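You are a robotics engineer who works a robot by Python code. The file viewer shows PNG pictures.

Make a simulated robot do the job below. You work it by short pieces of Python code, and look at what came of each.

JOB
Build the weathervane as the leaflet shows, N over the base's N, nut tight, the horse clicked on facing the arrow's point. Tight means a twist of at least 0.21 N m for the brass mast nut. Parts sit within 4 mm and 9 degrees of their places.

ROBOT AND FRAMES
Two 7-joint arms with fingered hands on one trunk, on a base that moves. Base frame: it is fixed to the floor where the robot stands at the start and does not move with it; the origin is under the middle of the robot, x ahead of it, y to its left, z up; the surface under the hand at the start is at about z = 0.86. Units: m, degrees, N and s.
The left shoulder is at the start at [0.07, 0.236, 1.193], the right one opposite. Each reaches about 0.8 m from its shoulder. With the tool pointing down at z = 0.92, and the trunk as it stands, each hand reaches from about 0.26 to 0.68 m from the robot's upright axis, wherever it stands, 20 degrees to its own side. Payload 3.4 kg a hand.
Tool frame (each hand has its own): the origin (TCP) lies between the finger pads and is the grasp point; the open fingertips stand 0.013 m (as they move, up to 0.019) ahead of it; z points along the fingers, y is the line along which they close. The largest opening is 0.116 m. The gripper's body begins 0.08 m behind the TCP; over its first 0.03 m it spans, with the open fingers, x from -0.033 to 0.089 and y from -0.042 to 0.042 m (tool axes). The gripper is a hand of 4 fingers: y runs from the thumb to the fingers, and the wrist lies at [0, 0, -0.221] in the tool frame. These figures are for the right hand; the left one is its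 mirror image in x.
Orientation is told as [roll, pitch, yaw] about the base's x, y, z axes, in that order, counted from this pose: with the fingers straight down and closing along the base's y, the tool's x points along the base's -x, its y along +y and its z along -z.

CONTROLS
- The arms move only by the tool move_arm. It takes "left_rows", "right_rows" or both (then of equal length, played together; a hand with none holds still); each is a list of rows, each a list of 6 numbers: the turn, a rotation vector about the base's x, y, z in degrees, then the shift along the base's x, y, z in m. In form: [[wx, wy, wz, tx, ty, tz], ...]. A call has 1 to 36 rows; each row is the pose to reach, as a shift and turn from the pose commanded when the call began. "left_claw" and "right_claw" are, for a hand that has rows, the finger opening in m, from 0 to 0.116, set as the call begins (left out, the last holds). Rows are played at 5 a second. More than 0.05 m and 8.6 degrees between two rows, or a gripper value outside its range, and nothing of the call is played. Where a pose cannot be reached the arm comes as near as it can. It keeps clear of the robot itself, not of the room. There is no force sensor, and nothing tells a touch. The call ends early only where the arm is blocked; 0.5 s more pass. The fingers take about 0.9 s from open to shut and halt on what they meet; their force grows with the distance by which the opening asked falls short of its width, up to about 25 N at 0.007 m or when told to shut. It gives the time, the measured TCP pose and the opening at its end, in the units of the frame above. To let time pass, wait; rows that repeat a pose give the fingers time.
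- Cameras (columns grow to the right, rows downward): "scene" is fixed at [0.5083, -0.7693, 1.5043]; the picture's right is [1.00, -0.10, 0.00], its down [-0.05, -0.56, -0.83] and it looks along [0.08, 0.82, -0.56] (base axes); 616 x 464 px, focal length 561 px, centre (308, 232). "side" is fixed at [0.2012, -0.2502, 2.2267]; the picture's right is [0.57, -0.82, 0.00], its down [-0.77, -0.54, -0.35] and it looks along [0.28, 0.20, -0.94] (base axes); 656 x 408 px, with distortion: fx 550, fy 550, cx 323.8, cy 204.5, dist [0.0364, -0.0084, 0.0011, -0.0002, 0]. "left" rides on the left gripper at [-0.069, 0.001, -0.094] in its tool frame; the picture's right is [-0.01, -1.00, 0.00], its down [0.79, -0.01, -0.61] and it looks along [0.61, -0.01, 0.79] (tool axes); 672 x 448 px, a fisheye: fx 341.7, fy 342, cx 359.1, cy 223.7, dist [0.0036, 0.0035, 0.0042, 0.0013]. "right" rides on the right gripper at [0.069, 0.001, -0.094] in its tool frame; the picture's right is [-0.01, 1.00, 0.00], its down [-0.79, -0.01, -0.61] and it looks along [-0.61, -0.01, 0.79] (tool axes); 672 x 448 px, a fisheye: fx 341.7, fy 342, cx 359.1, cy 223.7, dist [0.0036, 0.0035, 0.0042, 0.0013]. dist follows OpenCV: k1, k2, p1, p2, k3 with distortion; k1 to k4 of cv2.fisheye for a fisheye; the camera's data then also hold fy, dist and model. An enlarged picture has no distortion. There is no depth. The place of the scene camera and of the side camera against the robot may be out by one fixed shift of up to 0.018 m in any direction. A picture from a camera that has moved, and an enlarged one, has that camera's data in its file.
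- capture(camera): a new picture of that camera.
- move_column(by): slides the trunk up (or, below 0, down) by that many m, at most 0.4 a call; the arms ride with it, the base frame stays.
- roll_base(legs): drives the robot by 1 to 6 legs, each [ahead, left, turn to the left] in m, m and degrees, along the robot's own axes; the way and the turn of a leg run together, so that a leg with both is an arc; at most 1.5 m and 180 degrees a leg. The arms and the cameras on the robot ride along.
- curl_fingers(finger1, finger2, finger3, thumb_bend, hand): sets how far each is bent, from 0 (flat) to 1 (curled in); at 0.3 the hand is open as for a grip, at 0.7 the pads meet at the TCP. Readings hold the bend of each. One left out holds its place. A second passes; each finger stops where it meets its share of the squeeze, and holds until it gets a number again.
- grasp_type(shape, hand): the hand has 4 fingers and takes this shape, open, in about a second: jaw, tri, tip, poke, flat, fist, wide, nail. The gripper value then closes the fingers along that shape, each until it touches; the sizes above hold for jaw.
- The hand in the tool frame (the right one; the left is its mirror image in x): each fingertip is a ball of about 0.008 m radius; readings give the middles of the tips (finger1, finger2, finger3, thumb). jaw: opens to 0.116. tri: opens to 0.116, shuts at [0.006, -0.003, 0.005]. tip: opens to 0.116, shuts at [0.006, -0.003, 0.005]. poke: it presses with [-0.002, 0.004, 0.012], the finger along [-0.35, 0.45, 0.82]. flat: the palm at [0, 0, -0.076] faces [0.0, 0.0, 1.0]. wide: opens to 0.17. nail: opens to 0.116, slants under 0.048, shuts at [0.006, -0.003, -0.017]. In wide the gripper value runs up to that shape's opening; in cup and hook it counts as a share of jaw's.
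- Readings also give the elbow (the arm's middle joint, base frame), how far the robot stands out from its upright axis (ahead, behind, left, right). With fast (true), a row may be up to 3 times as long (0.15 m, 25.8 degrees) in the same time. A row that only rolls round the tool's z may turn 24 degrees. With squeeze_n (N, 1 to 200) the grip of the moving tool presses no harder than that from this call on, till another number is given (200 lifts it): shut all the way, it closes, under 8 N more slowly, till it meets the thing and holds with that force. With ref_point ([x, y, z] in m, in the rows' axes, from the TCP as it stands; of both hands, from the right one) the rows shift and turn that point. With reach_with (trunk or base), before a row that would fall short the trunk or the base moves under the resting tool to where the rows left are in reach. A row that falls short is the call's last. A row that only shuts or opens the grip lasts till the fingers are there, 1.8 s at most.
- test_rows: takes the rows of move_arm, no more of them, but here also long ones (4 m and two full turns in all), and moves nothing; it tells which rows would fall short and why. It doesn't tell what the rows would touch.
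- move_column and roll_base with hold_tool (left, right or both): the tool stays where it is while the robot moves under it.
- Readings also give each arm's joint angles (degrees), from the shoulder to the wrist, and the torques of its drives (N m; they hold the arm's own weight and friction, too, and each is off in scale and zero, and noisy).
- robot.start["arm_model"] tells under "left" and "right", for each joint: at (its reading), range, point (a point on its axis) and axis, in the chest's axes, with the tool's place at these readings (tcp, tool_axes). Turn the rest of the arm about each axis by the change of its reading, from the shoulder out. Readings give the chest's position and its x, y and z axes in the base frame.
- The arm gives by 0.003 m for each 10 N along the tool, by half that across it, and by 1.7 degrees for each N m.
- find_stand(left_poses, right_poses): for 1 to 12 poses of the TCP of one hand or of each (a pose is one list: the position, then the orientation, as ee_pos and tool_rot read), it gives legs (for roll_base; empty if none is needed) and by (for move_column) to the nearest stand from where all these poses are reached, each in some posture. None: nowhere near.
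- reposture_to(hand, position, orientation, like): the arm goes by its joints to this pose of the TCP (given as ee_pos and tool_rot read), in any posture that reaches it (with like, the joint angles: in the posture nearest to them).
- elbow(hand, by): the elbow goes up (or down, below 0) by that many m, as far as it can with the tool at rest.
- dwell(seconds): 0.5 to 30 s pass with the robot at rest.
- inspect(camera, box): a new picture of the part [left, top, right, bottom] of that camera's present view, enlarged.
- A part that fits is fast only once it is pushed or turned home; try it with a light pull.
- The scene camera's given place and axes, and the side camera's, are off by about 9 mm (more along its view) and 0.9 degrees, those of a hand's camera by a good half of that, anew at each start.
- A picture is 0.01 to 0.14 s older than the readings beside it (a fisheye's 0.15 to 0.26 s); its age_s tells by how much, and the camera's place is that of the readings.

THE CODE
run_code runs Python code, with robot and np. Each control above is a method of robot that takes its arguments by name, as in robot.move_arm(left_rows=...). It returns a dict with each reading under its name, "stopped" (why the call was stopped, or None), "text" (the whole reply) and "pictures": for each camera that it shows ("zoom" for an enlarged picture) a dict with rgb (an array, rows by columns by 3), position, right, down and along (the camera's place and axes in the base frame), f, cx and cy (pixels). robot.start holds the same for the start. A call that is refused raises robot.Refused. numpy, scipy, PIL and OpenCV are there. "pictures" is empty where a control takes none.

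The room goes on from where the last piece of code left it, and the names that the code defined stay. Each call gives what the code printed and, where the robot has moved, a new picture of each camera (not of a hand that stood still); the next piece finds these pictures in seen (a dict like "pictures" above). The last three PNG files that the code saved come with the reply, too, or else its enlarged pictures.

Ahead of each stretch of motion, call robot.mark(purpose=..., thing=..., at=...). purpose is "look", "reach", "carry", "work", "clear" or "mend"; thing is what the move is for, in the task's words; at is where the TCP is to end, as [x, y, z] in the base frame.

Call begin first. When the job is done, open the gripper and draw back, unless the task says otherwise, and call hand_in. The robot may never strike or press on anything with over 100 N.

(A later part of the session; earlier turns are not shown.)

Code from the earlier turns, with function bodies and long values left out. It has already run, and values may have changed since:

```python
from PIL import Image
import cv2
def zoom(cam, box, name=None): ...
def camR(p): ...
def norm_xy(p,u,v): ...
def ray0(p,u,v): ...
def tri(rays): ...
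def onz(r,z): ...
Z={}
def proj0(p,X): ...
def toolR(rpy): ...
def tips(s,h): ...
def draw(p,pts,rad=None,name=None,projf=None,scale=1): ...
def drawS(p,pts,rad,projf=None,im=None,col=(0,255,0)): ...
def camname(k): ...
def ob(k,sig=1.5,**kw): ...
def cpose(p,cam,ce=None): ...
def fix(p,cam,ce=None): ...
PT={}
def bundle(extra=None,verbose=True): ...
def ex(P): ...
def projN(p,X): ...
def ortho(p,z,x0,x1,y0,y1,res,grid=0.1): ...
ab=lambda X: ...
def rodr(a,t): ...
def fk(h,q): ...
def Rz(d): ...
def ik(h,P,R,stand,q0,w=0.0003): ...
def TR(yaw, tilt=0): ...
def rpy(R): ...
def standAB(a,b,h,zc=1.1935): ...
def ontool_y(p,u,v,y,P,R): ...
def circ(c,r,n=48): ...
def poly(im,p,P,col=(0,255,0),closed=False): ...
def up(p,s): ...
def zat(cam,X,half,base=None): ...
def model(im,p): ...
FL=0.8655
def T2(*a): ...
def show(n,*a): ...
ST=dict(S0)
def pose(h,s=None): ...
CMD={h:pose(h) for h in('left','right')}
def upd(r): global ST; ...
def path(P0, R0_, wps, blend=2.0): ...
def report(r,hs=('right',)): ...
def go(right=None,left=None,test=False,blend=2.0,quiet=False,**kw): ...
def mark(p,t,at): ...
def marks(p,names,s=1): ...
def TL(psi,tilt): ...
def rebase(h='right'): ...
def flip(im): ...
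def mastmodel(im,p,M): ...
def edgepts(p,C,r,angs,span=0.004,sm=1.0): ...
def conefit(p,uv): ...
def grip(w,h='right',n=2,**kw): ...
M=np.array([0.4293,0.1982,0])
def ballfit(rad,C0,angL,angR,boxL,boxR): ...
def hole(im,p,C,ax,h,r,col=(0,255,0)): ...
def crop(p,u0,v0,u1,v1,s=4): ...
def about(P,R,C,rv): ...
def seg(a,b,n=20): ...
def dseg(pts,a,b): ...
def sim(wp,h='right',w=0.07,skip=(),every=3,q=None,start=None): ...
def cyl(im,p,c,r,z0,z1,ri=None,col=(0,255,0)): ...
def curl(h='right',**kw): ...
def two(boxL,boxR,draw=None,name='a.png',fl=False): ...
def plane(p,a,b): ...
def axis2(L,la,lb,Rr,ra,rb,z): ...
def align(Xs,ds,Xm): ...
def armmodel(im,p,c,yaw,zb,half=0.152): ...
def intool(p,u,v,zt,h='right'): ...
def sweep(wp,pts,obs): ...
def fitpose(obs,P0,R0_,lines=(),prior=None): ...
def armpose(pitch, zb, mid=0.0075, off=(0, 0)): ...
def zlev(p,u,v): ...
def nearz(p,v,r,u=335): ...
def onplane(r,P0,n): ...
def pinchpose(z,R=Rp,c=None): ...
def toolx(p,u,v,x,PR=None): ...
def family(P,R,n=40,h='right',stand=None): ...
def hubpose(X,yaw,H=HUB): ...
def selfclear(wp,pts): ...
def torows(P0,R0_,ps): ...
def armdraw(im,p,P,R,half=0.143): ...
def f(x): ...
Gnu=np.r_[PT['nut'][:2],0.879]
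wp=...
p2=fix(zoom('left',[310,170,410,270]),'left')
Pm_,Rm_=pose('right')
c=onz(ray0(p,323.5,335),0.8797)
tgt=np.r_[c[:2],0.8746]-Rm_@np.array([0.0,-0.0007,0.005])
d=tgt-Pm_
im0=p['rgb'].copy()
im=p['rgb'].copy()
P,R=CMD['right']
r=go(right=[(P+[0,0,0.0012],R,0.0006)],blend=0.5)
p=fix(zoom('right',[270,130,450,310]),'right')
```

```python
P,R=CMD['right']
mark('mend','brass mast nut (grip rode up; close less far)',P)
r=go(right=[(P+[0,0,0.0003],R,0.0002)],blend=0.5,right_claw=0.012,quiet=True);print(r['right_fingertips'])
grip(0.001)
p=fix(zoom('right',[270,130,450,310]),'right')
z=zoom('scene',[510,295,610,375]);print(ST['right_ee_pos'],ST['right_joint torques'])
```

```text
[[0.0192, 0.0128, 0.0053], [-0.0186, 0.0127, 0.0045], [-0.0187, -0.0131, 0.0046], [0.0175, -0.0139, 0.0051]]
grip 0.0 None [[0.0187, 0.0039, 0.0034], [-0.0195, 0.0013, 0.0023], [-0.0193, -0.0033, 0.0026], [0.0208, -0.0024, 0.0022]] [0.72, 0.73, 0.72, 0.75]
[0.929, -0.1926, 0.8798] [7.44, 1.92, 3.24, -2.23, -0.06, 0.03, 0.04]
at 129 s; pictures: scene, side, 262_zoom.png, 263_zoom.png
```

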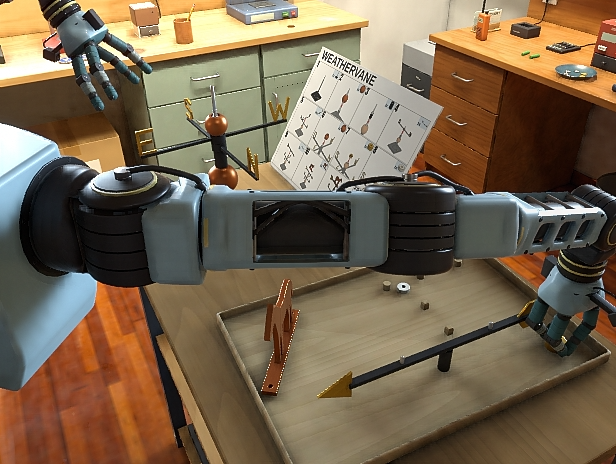

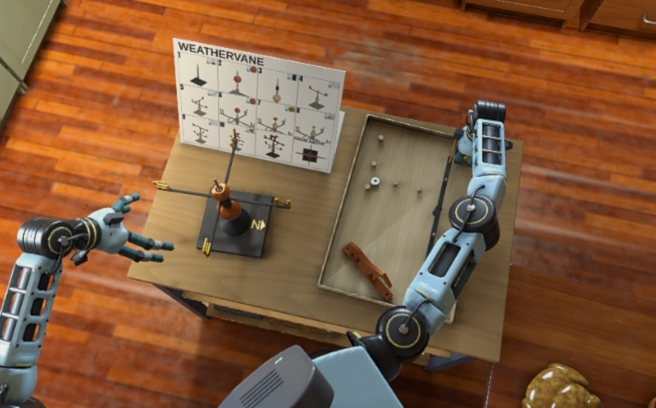

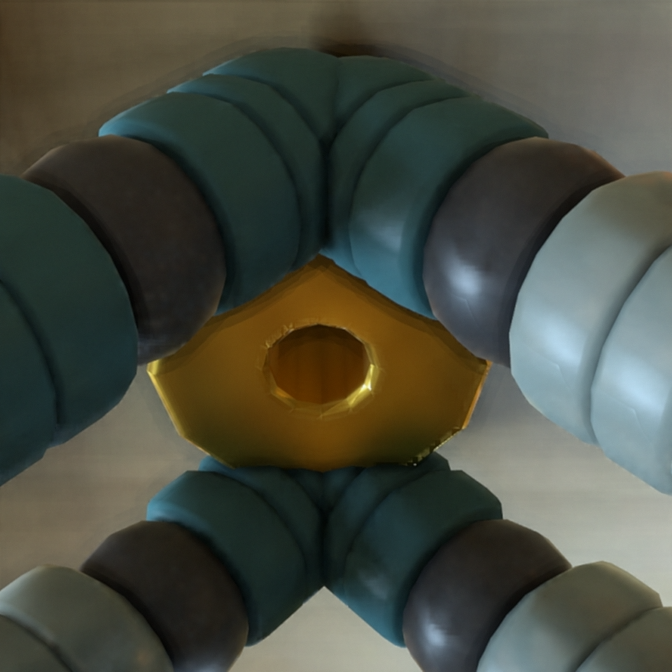

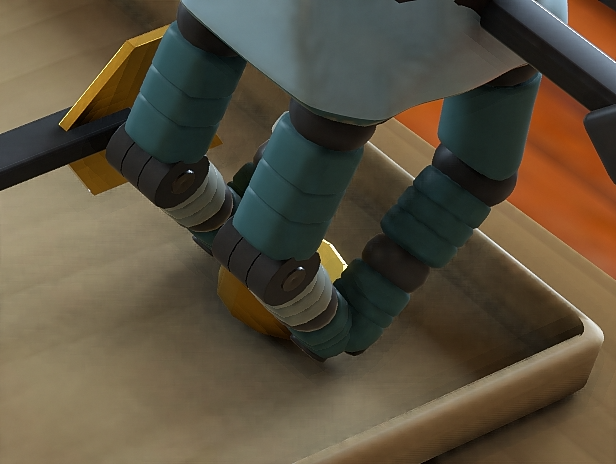

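```python
P,R=CMD['right'];im0=p['rgb'].copy()
mark('carry','brass mast nut',M+[0,0,1.13])
r=go(right=[(P+[0,0,0.012],R,0.005),(P+[0,0,0.035],R,0.01)]);print(r['right_fingertips'])
p=fix(zoom('right',[270,130,450,310]),'right');Image.fromarray(np.hstack([im0,p['rgb']])).save('a.png')
z=zoom('scene',[515,275,615,355],'b.png')
```

```text
t 130.7 stopped: None chest [0.1321, -0.2727, 1.1969]
right [0.9269, -0.1921, 0.9148] [0.0, -0.1, 109.1] grip 0.0 | err mm [-1.9 -0.2  1.1] q [93.2, 78.3, -111.9, 40.0, -74.9, 78.4, 9.5] tq [7.24, -0.18, 3.91, -1.44, -0.1, 0.08, 0.0]
[[0.0191, 0.004, 0.0041], [-0.0182, 0.0007, 0.0015], [-0.0192, -0.0051, 0.0042], [0.0208, -0.0011, 0.0012]]
at 131 s; pictures: scene, right, side, a.png, b.png
```

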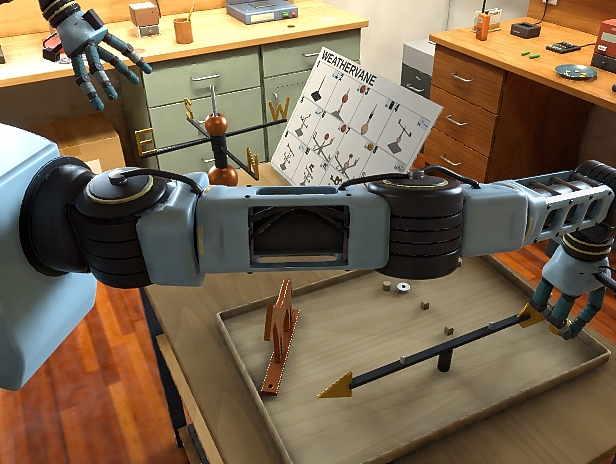

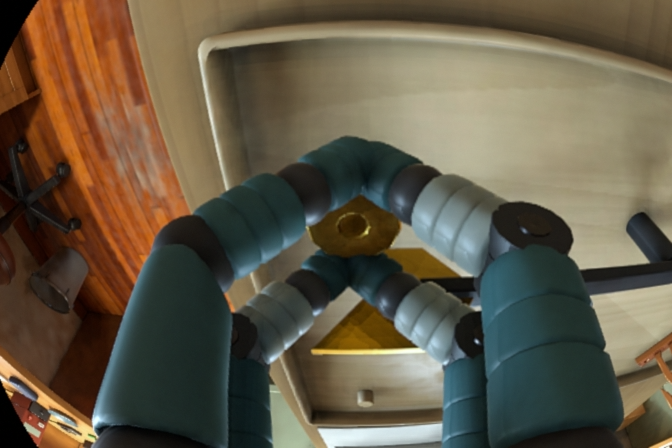

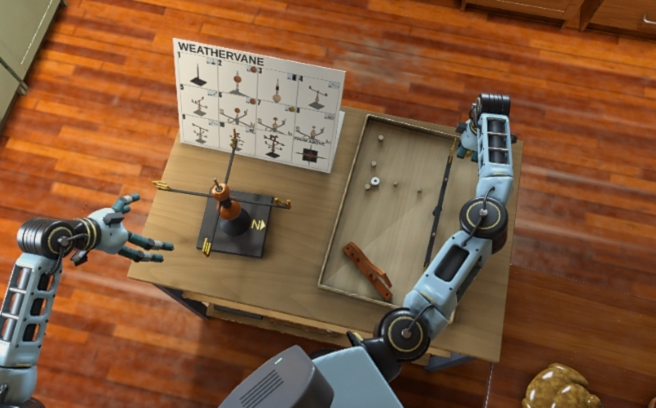

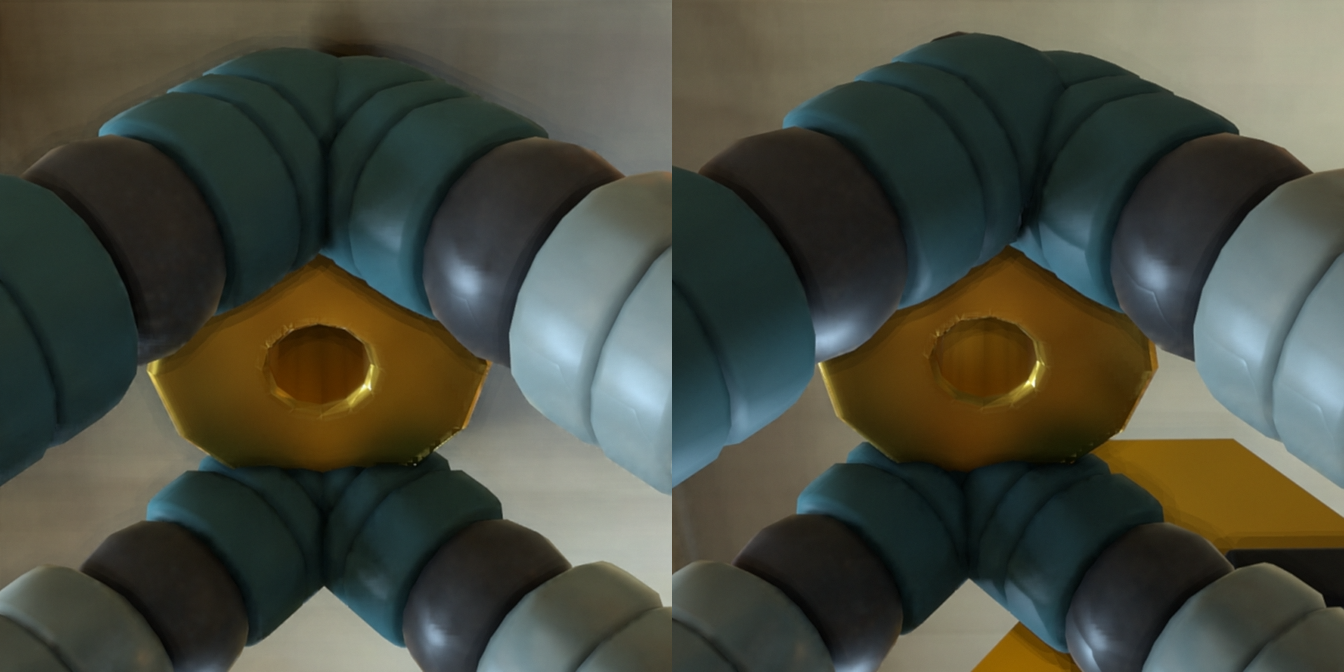

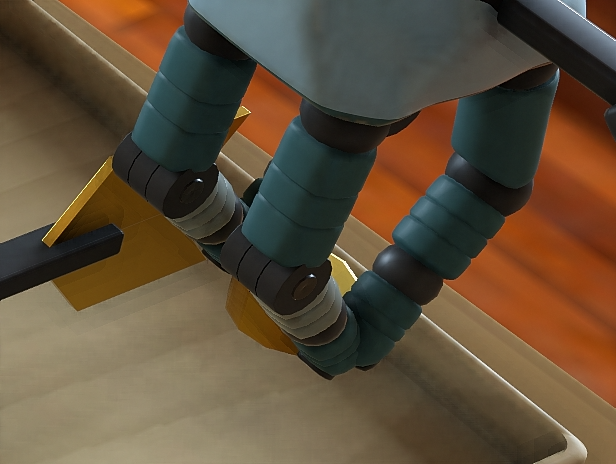

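```python
im0=p['rgb'].copy()
r=upd(robot.dwell(seconds=2));print(r['right_fingertips'])
p=fix(zoom('right',[270,130,450,310]),'right');Image.fromarray(np.hstack([im0,p['rgb']])).save('a.png')
def shift(a,b,box):
    u0,v0,u1,v1=box;t=cv2.cvtColor(a[v0:v1,u0:u1],cv2.COLOR_RGB2GRAY);s=cv2.cvtColor(b[v0-25:v1+25,u0-25:u1+25],cv2.COLOR_RGB2GRAY)
    m=cv2.matchTemplate(s,t,cv2.TM_CCOEFF_NORMED);_,mx,_,l=cv2.minMaxLoc(m);return l[0]-25,l[1]-25,round(mx,2)
print(shift(im0,p['rgb'],(250,305,385,420)))
```

```text
[[0.0191, 0.004, 0.0041], [-0.0182, 0.0007, 0.0015], [-0.0192, -0.0051, 0.0042], [0.0208, -0.0011, 0.0012]]
(0, 0, 1.0)
at 133 s; pictures: scene, side, a.png
```

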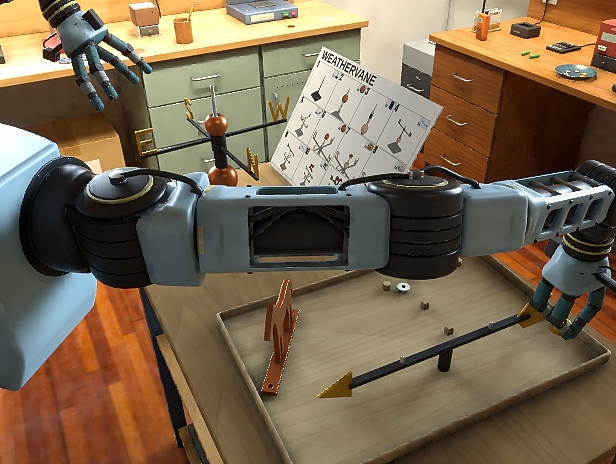

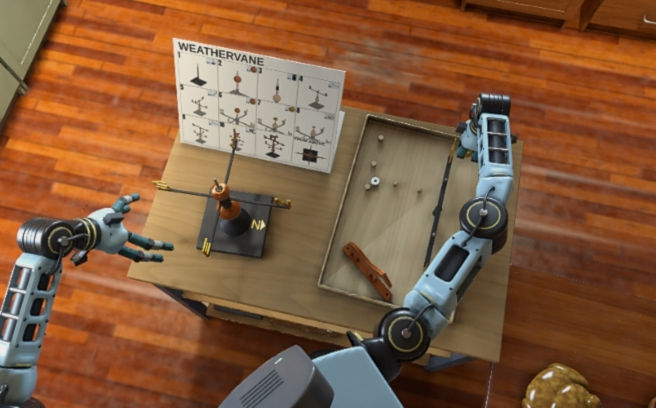

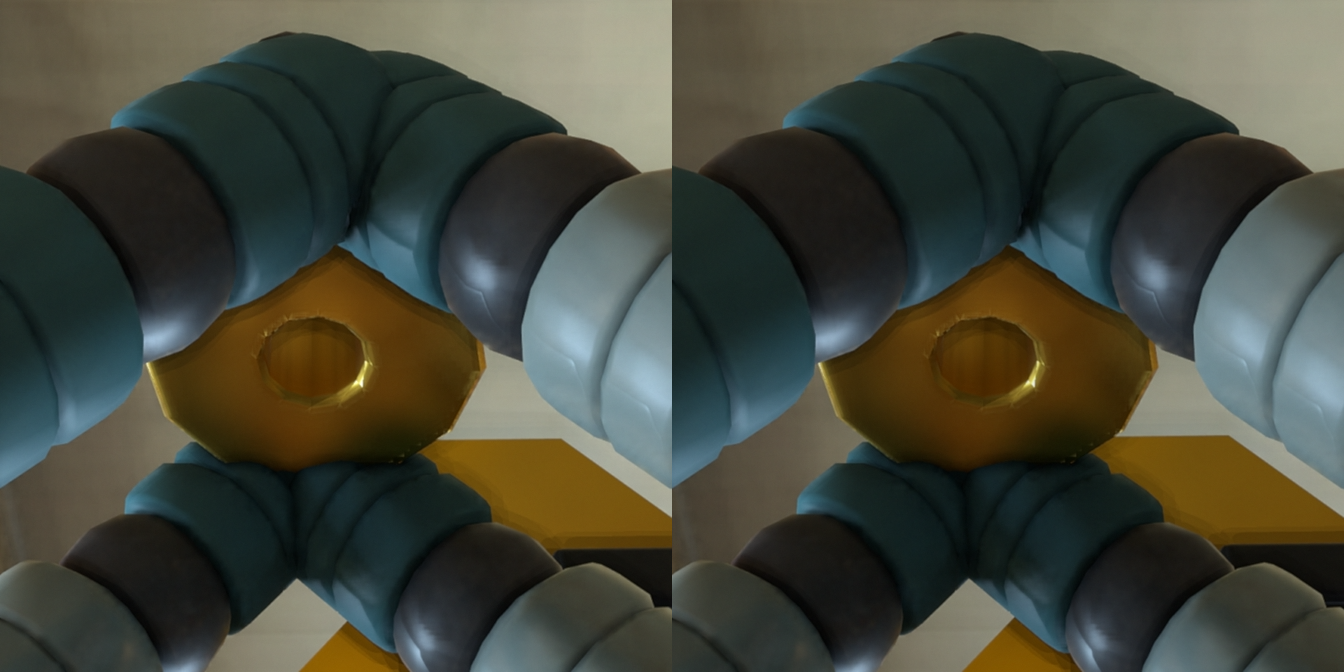

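```python
P,R=CMD['right'];NT=np.array([0.0,-0.001,0]);Rm=TR(252);Pm=M+[0,0,1.186]-Rm@NT
wp=[(P+[0,0,0.055],R,0.025),(np.r_[0.80,-0.11,1.06],TR(145)),(np.r_[0.60,0.04,1.195],TR(208)),(Pm+[0.02,-0.02,0.014],TR(248)),(Pm,Rm,0.012)]
sim(wp,w=0.0,every=6)
mark('carry','brass mast nut',M+[0,0,1.13])
r=go(right=wp);print(r['right_fingertips'])
L,Rr=two([315,270,405,360],[270,100,450,280])
```

```text
0 [ 0.929 -0.192  0.92 ] [  93.   77. -112.   37.  -74.   79.    8.] 0.0 elb [ 0.65 -0.3   1.19]
6 [ 0.825 -0.126  1.042] [ 112.   89. -100.   78.  -92.  101.    9.] 0.0 elb [ 0.64 -0.36  1.2 ]
12 [ 0.675 -0.017  1.144] [118.  73. -94.  92. -81. 112.  -5.] 0.0 elb [ 0.65 -0.3   1.25]
18 [0.517 0.117 1.198] [117.  39. -90.  77. -73. 111. -30.] 0.0 elb [ 0.59 -0.16  1.3 ]
24 [0.43  0.198 1.186] [113.  16. -89.  56. -75. 108. -51.] 0.0 elb [ 0.51 -0.08  1.31]
{'horse': (np.float64(0.166), 'upper', 0), 'mast': (np.float64(0.02), 'f0.019-1', 23), 'leaf': (np.float64(0.142), 'f0.019-1', 10), 'arrow': (np.float64(0.009), 'f-0.019-1', 1), 'lefthand': (np.float64(0.115), 'f0.019-1', 24), 'nsM': (np.float64(0.086), 'f-0.019-1', 18), 'ewM': (np.float64(0.103), 'f0.0191', 24)}
t 139.0 stopped: None chest [0.1309, -0.2691, 1.1951]
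right [0.4295, 0.1985, 1.1857] [0.3, -0.3, -108.3] grip 0.0 | err mm [-0.8  0.6 -0.3] q [117.3, 15.4, -95.9, 56.1, -68.8, 105.9, -50.8] tq [13.98, 1.1, 4.61, -1.71, -0.01, -0.04, 0.02]
[[0.0191, 0.004, 0.0041], [-0.0197, -0.0006, 0.0014], [-0.0192, -0.0051, 0.0042], [0.0208, -0.0011, 0.0012]]
at 139 s; pictures: scene, right, side, a.png
```

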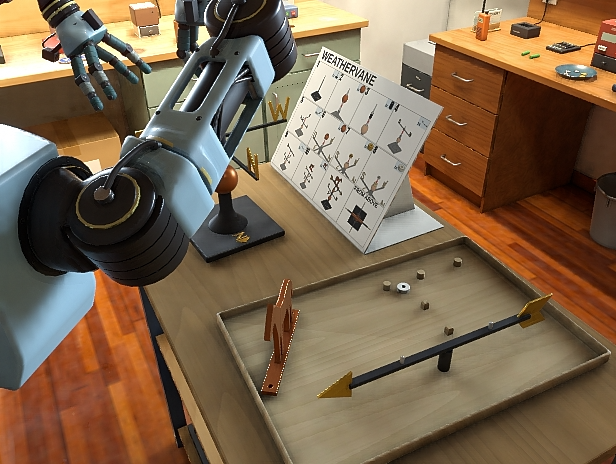

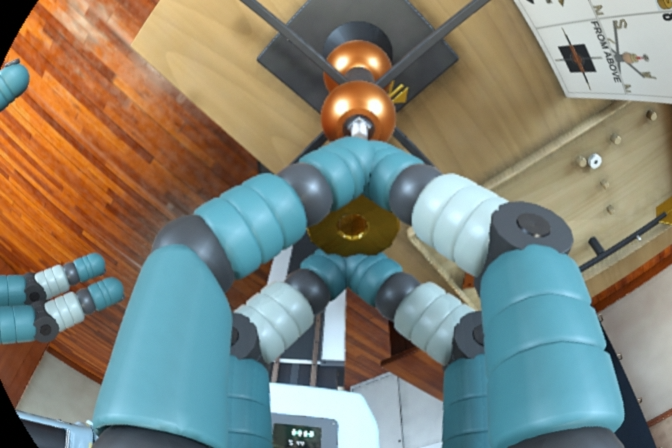

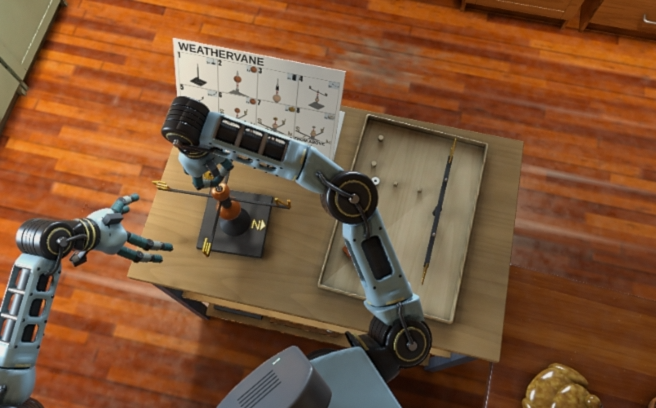

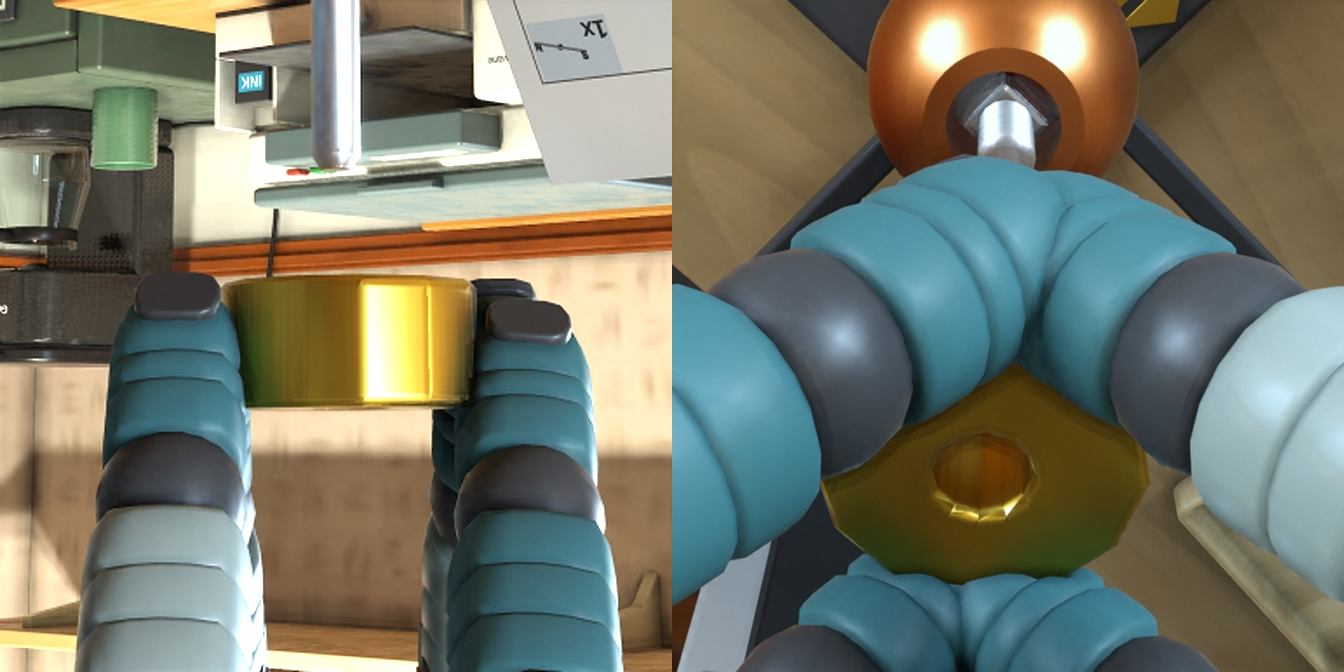

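```python
def lat(p,X):  # horizontal unit vector across the line of sight
    d=X-p['position'];d[2]=0;d/=np.linalg.norm(d);return np.array([-d[1],d[0],0])
def vplane(p,u,v):
    o,d=ray0(p,u,v);n=np.cross(d,[0,0,1]);return n/np.linalg.norm(n),o
def xy2(a,b):
    (n1,o1),(n2,o2)=vplane(*a),vplane(*b);return np.r_[np.linalg.solve([n1[:2],n2[:2]],[n1@o1,n2@o2]),0]
Xn=xy2((L,352,340),(Rr,312,478));Xm=xy2((L,336.6,160),(Rr,334,135));print(Xn,Xm,(Xm-Xn)*1000)
print('nut bottom/top',zlev(L,352,280)[2],zlev(L,352,405)[2]);P,R=pose('right');print(R.T@(np.r_[Xn[:2],1.18]-P))
```

```text
[0.4298 0.2005 0.    ] [0.4314 0.1982 0.    ] [ 1.6504 -2.2358  0.    ]
nut bottom/top 1.1732886717039688 1.1872389357192539
[ 0.002  -0.0004  0.0057]
at 139 s; pictures: none, as the robot has not moved
```

```python
print('nut in tool',intool(Rr,312,478,-0.0015))
P,R=CMD['right'];P1=P+[0.0014,-0.0021,0]
r=go(right=[(P1+[0,0,-0.007],R,0.007),(P1+[0,0,-0.018],R,0.008),(P1+[0,0,-0.052],R,0.018)],blend=1.5);print(r['right_fingertips'])
L,Rr=two([315,210,405,300],[270,100,450,280])
```

```text
nut in tool [ 0.0019 -0.0004 -0.0015]
t 140.7 stopped: None chest [0.1305, -0.2686, 1.1982]
right [0.4318, 0.196, 1.1351] [0.3, -0.3, -108.3] grip 0.0 | err mm [0.1 0.2 1.1] q [113.9, 20.5, -98.8, 66.3, -69.5, 98.9, -47.4] tq [13.04, 1.58, 4.51, -1.79, -0.25, 0.45, 0.01]
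[[0.0191, 0.004, 0.0041], [-0.0197, -0.0006, 0.0014], [-0.0192, -0.0051, 0.0042], [0.0208, -0.0011, 0.0012]]
at 141 s; pictures: scene, right, side, a.png
```

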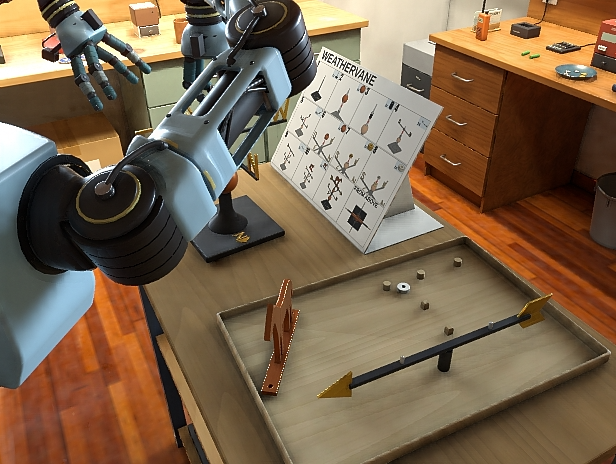

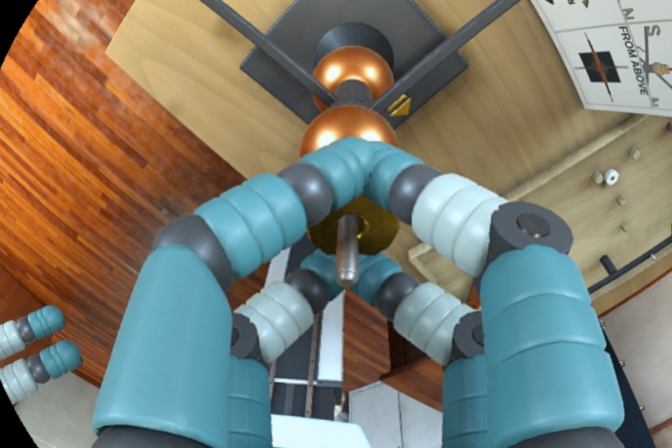

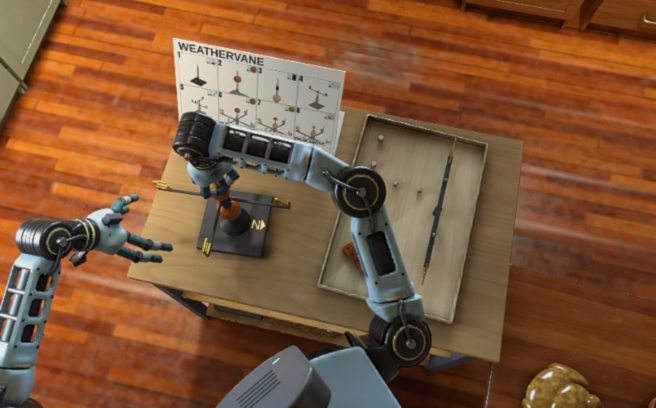

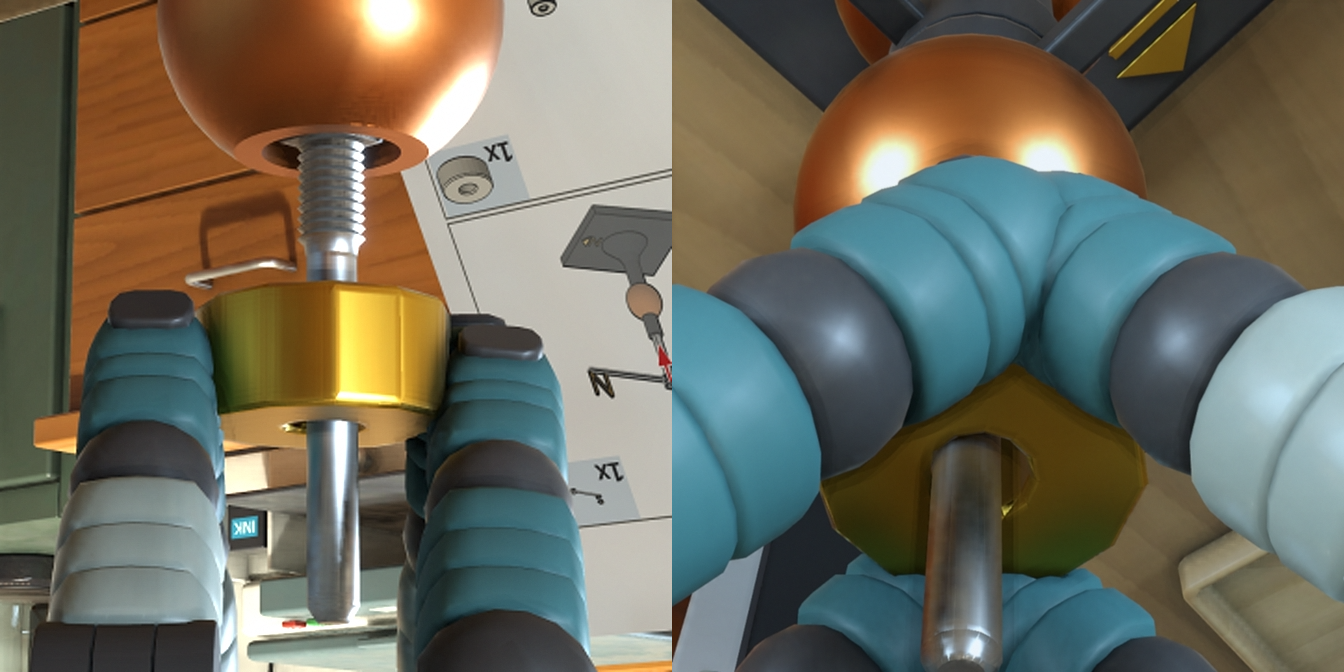

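```python
print(zlev(L,333,300)[2],zlev(L,333,250)[2],zlev(L,333,150)[2],zlev(L,333,620))
P,R=CMD['right'];P1=P+[-0.0011,0.0018,0]
r=go(right=[(P1+[0,0,-0.001],R,0.003),(P1+[0,0,-0.0055],R,0.003)],blend=1);print(r['right_fingertips'])
L,Rr=two([315,210,405,300],[270,100,450,280])
```

```text
1.1238028673302134 1.1178364840782804 1.1056756355390827 [0.4294 0.1986 1.1603]
t 141.9 stopped: None chest [0.1306, -0.2689, 1.1974]
right [0.4301, 0.1973, 1.1291] [0.3, -0.3, -108.3] grip 0.0 | err mm [-0.5 -0.3  0.6] q [113.4, 20.3, -99.0, 66.5, -69.8, 98.3, -47.2] tq [13.52, 0.68, 5.25, -1.93, -0.02, -0.06, 0.0]
[[0.0191, 0.004, 0.0041], [-0.0197, -0.0006, 0.0014], [-0.0192, -0.0051, 0.0042], [0.0208, -0.0011, 0.0012]]
at 142 s; pictures: scene, right, side, a.png
```

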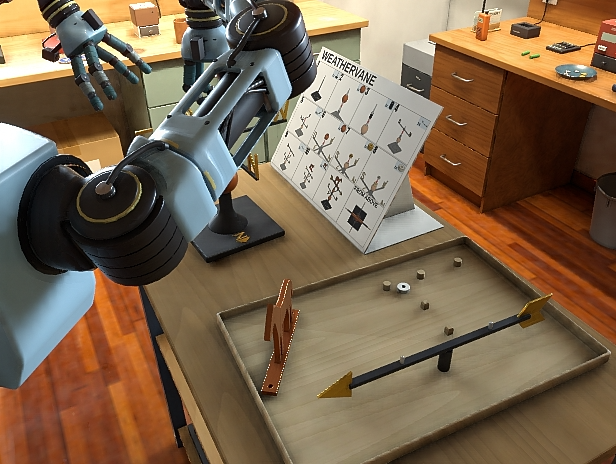

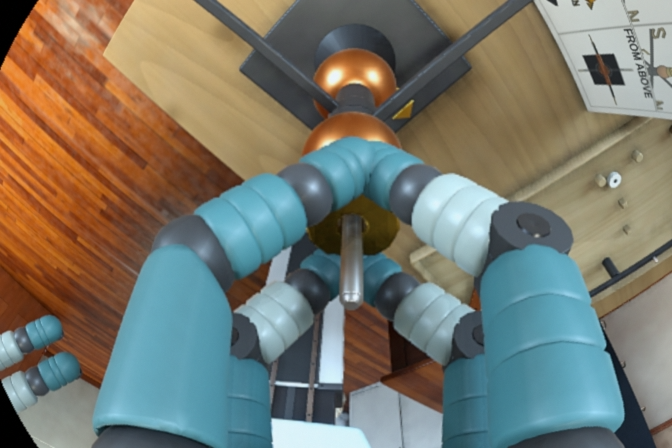

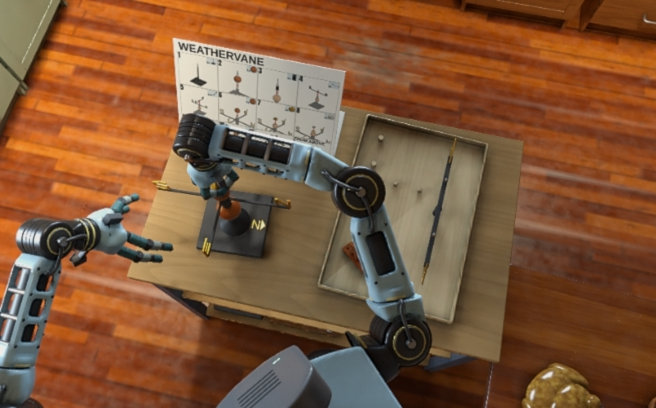

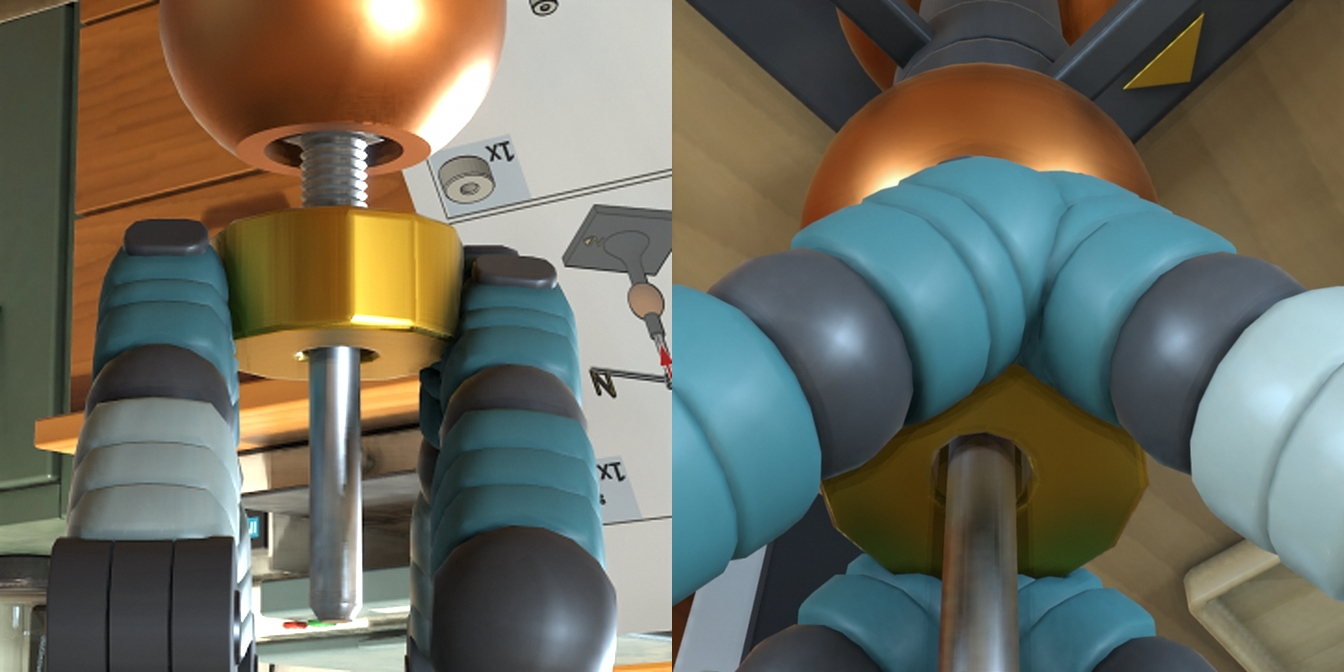

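```python
print('nut top',zlev(L,335,354.5)[2],'ball top',zlev(L,335,148)[2])
def twist(deg,dz,C=None,step=8.0,tail=0,**kw):
    P,R=CMD['right'];C=P if C is None else C;n=int(np.ceil(abs(deg)/step));rows=[]
    for i in range(1,n+1):
        a=deg*i/n;Q=Rz(a);Pn=C+Q@(P-C)+[0,0,dz*i/n];rows.append([0.,0.,float(a)]+[float(x) for x in Pn-P])
    rows+=[rows[-1]]*tail
    r=upd(robot.move_arm(right_rows=rows,**kw))
    if r['stopped']: print('STOPPED',r['text']);rebase()
    else: CMD['right']=(Pn,Q@R)
    report(r);return r
P,R=CMD['right']
mark('work','brass mast nut',P+[0,0,-0.01])
go(right=[(P+[0,0,-0.0015],R,0.002)],blend=0.5)
L,Rr=two([315,210,405,300],[270,100,450,280],name='a.png')
P,R=CMD['right'];CN=P+R@[0.0017,-0.0004,0]
r=twist(-90,-0.0005,CN);print(r['right_fingertips'])
L2,Rr2=two([315,210,405,300],[270,100,450,280],name='b.png')
```

```text
nut top 1.1303164079471246 ball top 1.1055760157886665
t 142.6 stopped: None chest [0.1305, -0.2689, 1.1974]
right [0.4293, 0.1979, 1.1281] [0.3, -0.4, -108.3] grip 0.0 | err mm [-1.3  0.3  1.1] q [113.3, 20.1, -99.0, 66.2, -69.8, 98.3, -47.2] tq [13.48, 0.0, 5.18, -2.23, -0.06, -0.09, 0.01]
t 145.5 stopped: None chest [0.1306, -0.2692, 1.1969]
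right [0.429, 0.198, 1.1272] [0.3, -0.2, 161.9] grip 0.0 | err mm [ 0.  -1.5  0.7] q [117.7, 19.0, -106.8, 66.0, -63.1, 94.4, 40.8] tq [14.36, -0.11, 5.19, -2.86, -0.09, -0.3, 0.03]
[[0.0191, 0.004, 0.0041], [-0.0197, -0.0006, 0.0014], [-0.0192, -0.0051, 0.0042], [0.0208, -0.0011, 0.0012]]
at 146 s; pictures: scene, right, side, a.png, b.png
```

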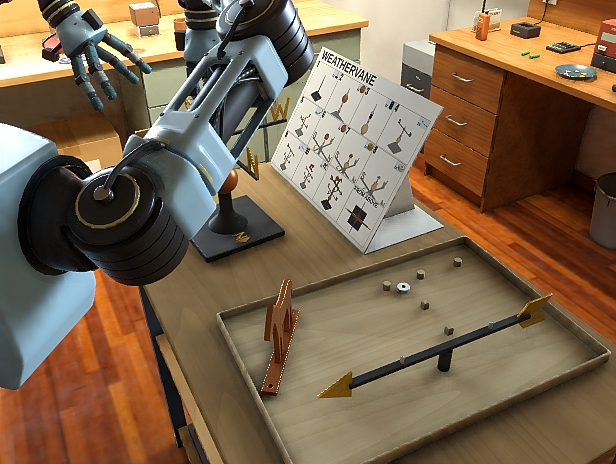

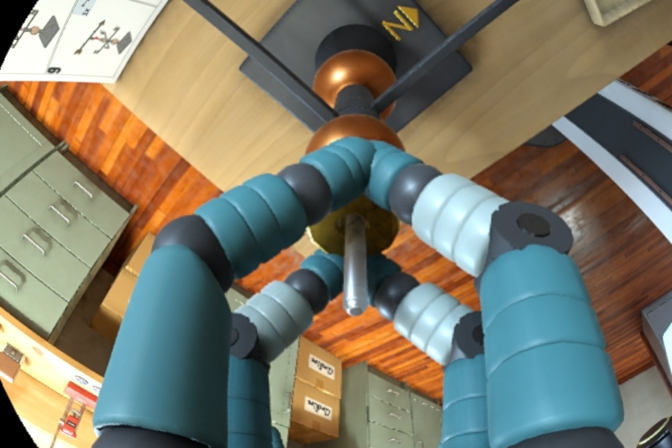

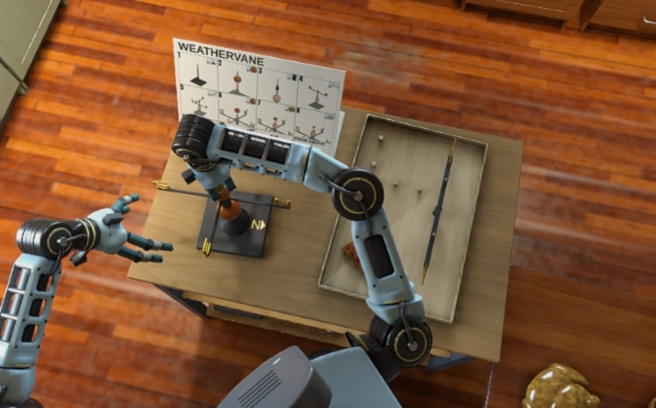

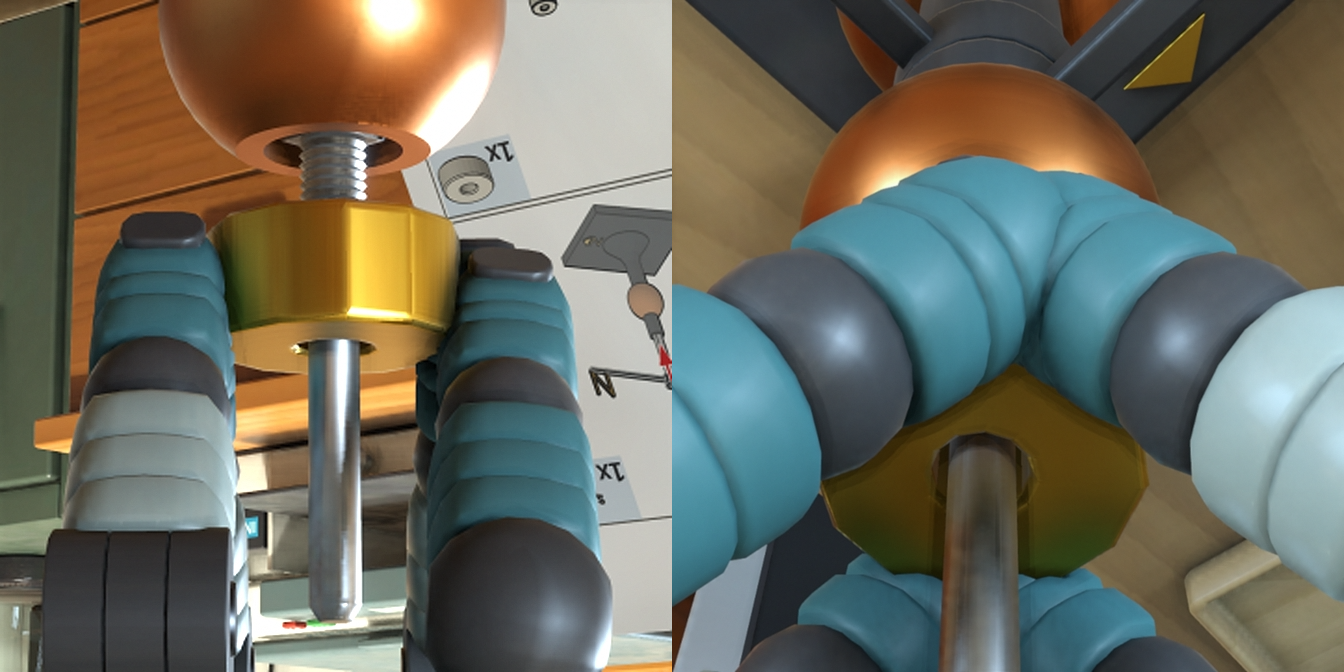

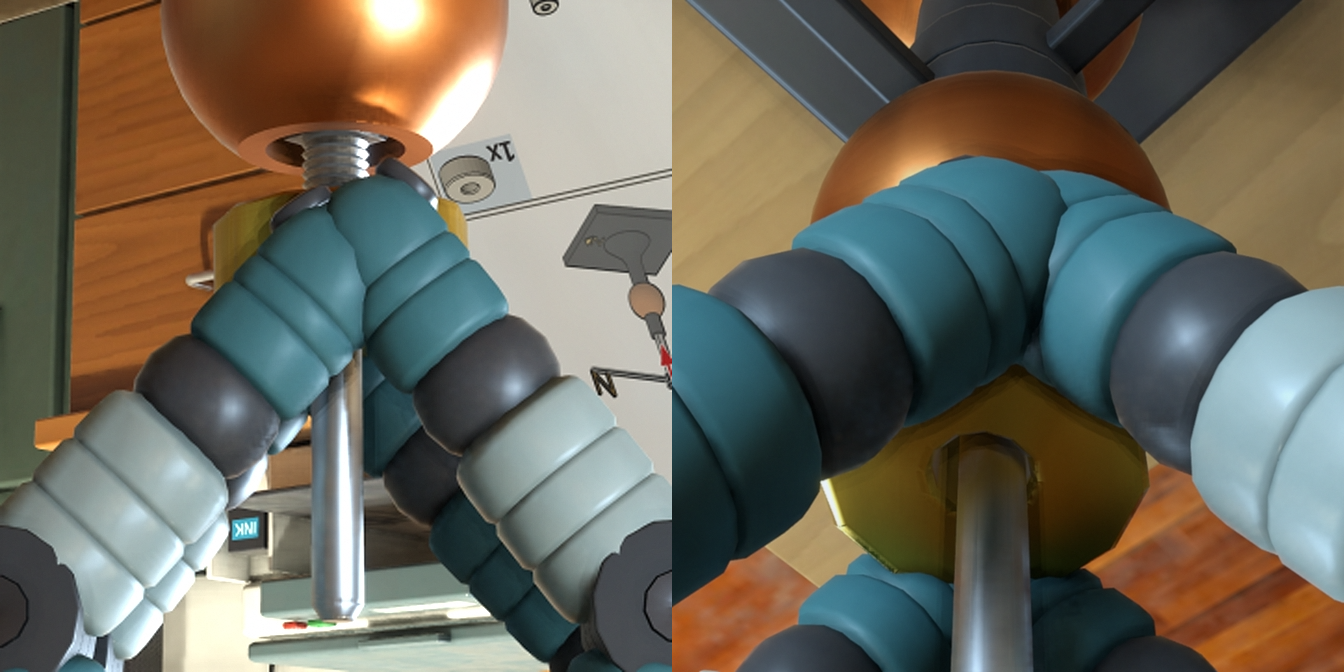

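```python
P,R=CMD['right'];CN=P+R@[0.0017,-0.0004,0]
sh=0.0009*R[:,1]
go(right=[(P+sh+[0,0,-0.0012],R,0.002)],blend=0.5)
P,R=CMD['right'];CN=P+R@[0.0014,-0.0002,0]
r=twist(-90,-0.001,CN);print(r['right_fingertips'])
L,Rr=two([315,210,405,300],[270,100,450,280])
```

```text
t 146.3 stopped: None chest [0.1305, -0.2688, 1.1969]
right [0.4284, 0.1979, 1.1259] [0.2, -0.2, 161.9] grip 0.0 | err mm [-0.3 -0.7  0.6] q [117.7, 19.3, -106.8, 66.5, -63.2, 94.2, 41.0] tq [13.75, 0.93, 5.0, -2.39, -0.1, -0.05, 0.03]
t 149.2 stopped: None chest [0.1311, -0.269, 1.1958]
right [0.4285, 0.2005, 1.124] [0.1, 0.3, 72.1] grip 0.0 | err mm [-1.8  0.7 -0.3] q [123.4, 16.9, -117.3, 66.4, -54.6, 89.3, 128.1] tq [15.05, 2.28, 4.34, -3.87, -0.38, 0.34, 0.05]
[[0.0196, 0.0058, 0.0037], [-0.0197, -0.0006, 0.0014], [-0.0192, -0.0051, 0.0042], [0.0208, -0.0011, 0.0012]]
at 149 s; pictures: scene, right, side, a.png
```

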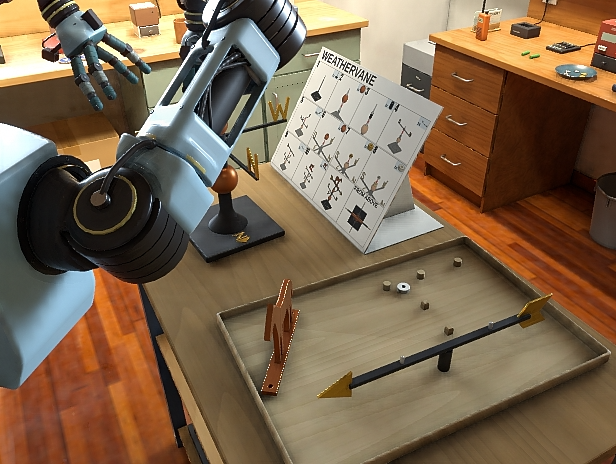

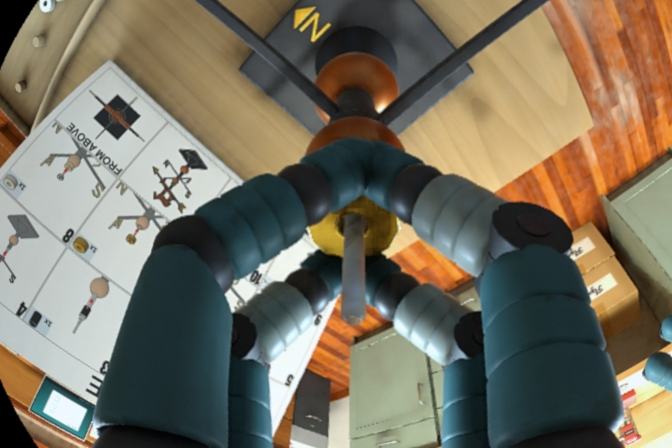

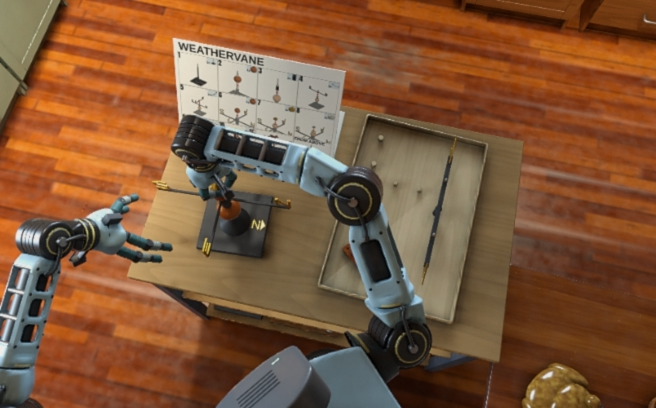

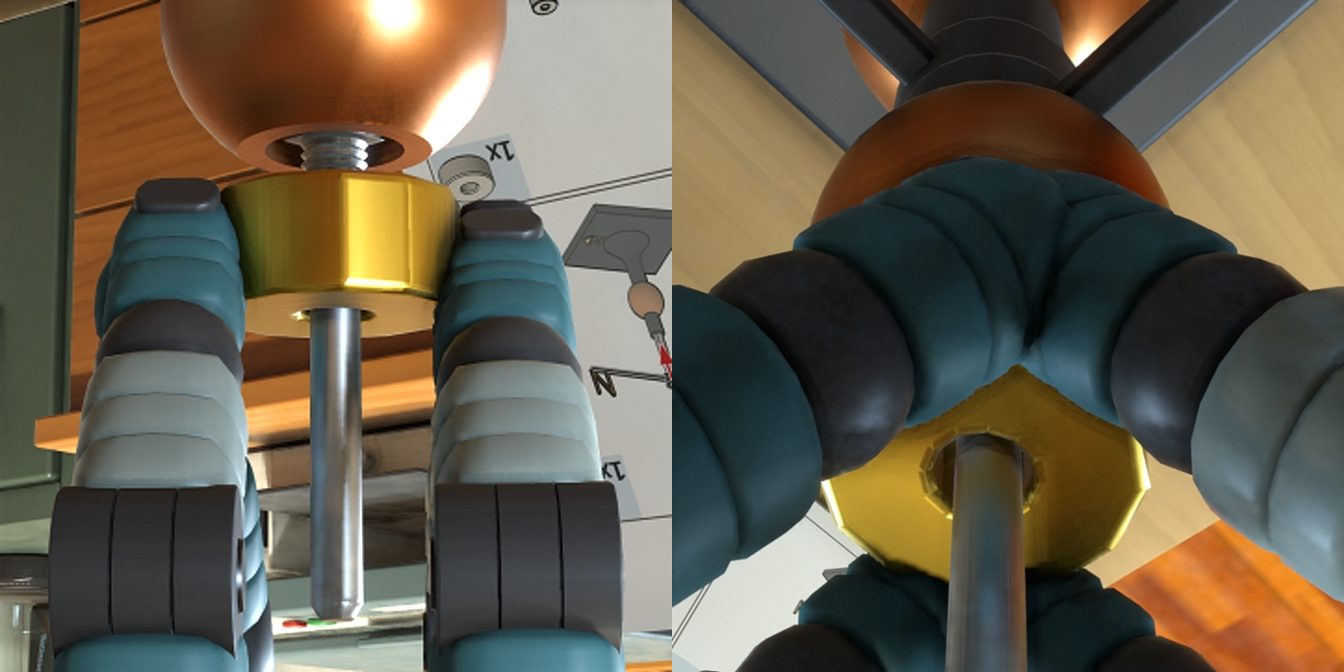

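```python
print('nut top',zlev(L,335,315)[2])
P,R=CMD['right']
r=go(right=[(P+0.0009*R[:,1]+[0,0,-0.002],R,0.0012)],blend=0.5);print(r['right_fingertips'])
L,Rr=two([315,210,405,300],[270,100,450,280])
```

```text
nut top 1.1251669193216824
t 150.1 stopped: None chest [0.13, -0.2695, 1.1967]
right [0.4287, 0.2003, 1.1238] [0.2, 0.2, 72.1] grip 0.0 | err mm [-0.8  0.3  1.5] q [123.2, 16.7, -117.3, 66.1, -54.7, 89.3, 128.1] tq [12.33, 0.24, 4.04, -3.34, -0.11, 0.06, -0.05]
[[0.0196, 0.0058, 0.0037], [-0.0197, -0.0006, 0.0014], [-0.019, -0.0062, 0.0048], [0.0212, 0.0001, 0.0014]]
at 150 s; pictures: scene, side, a.png
```

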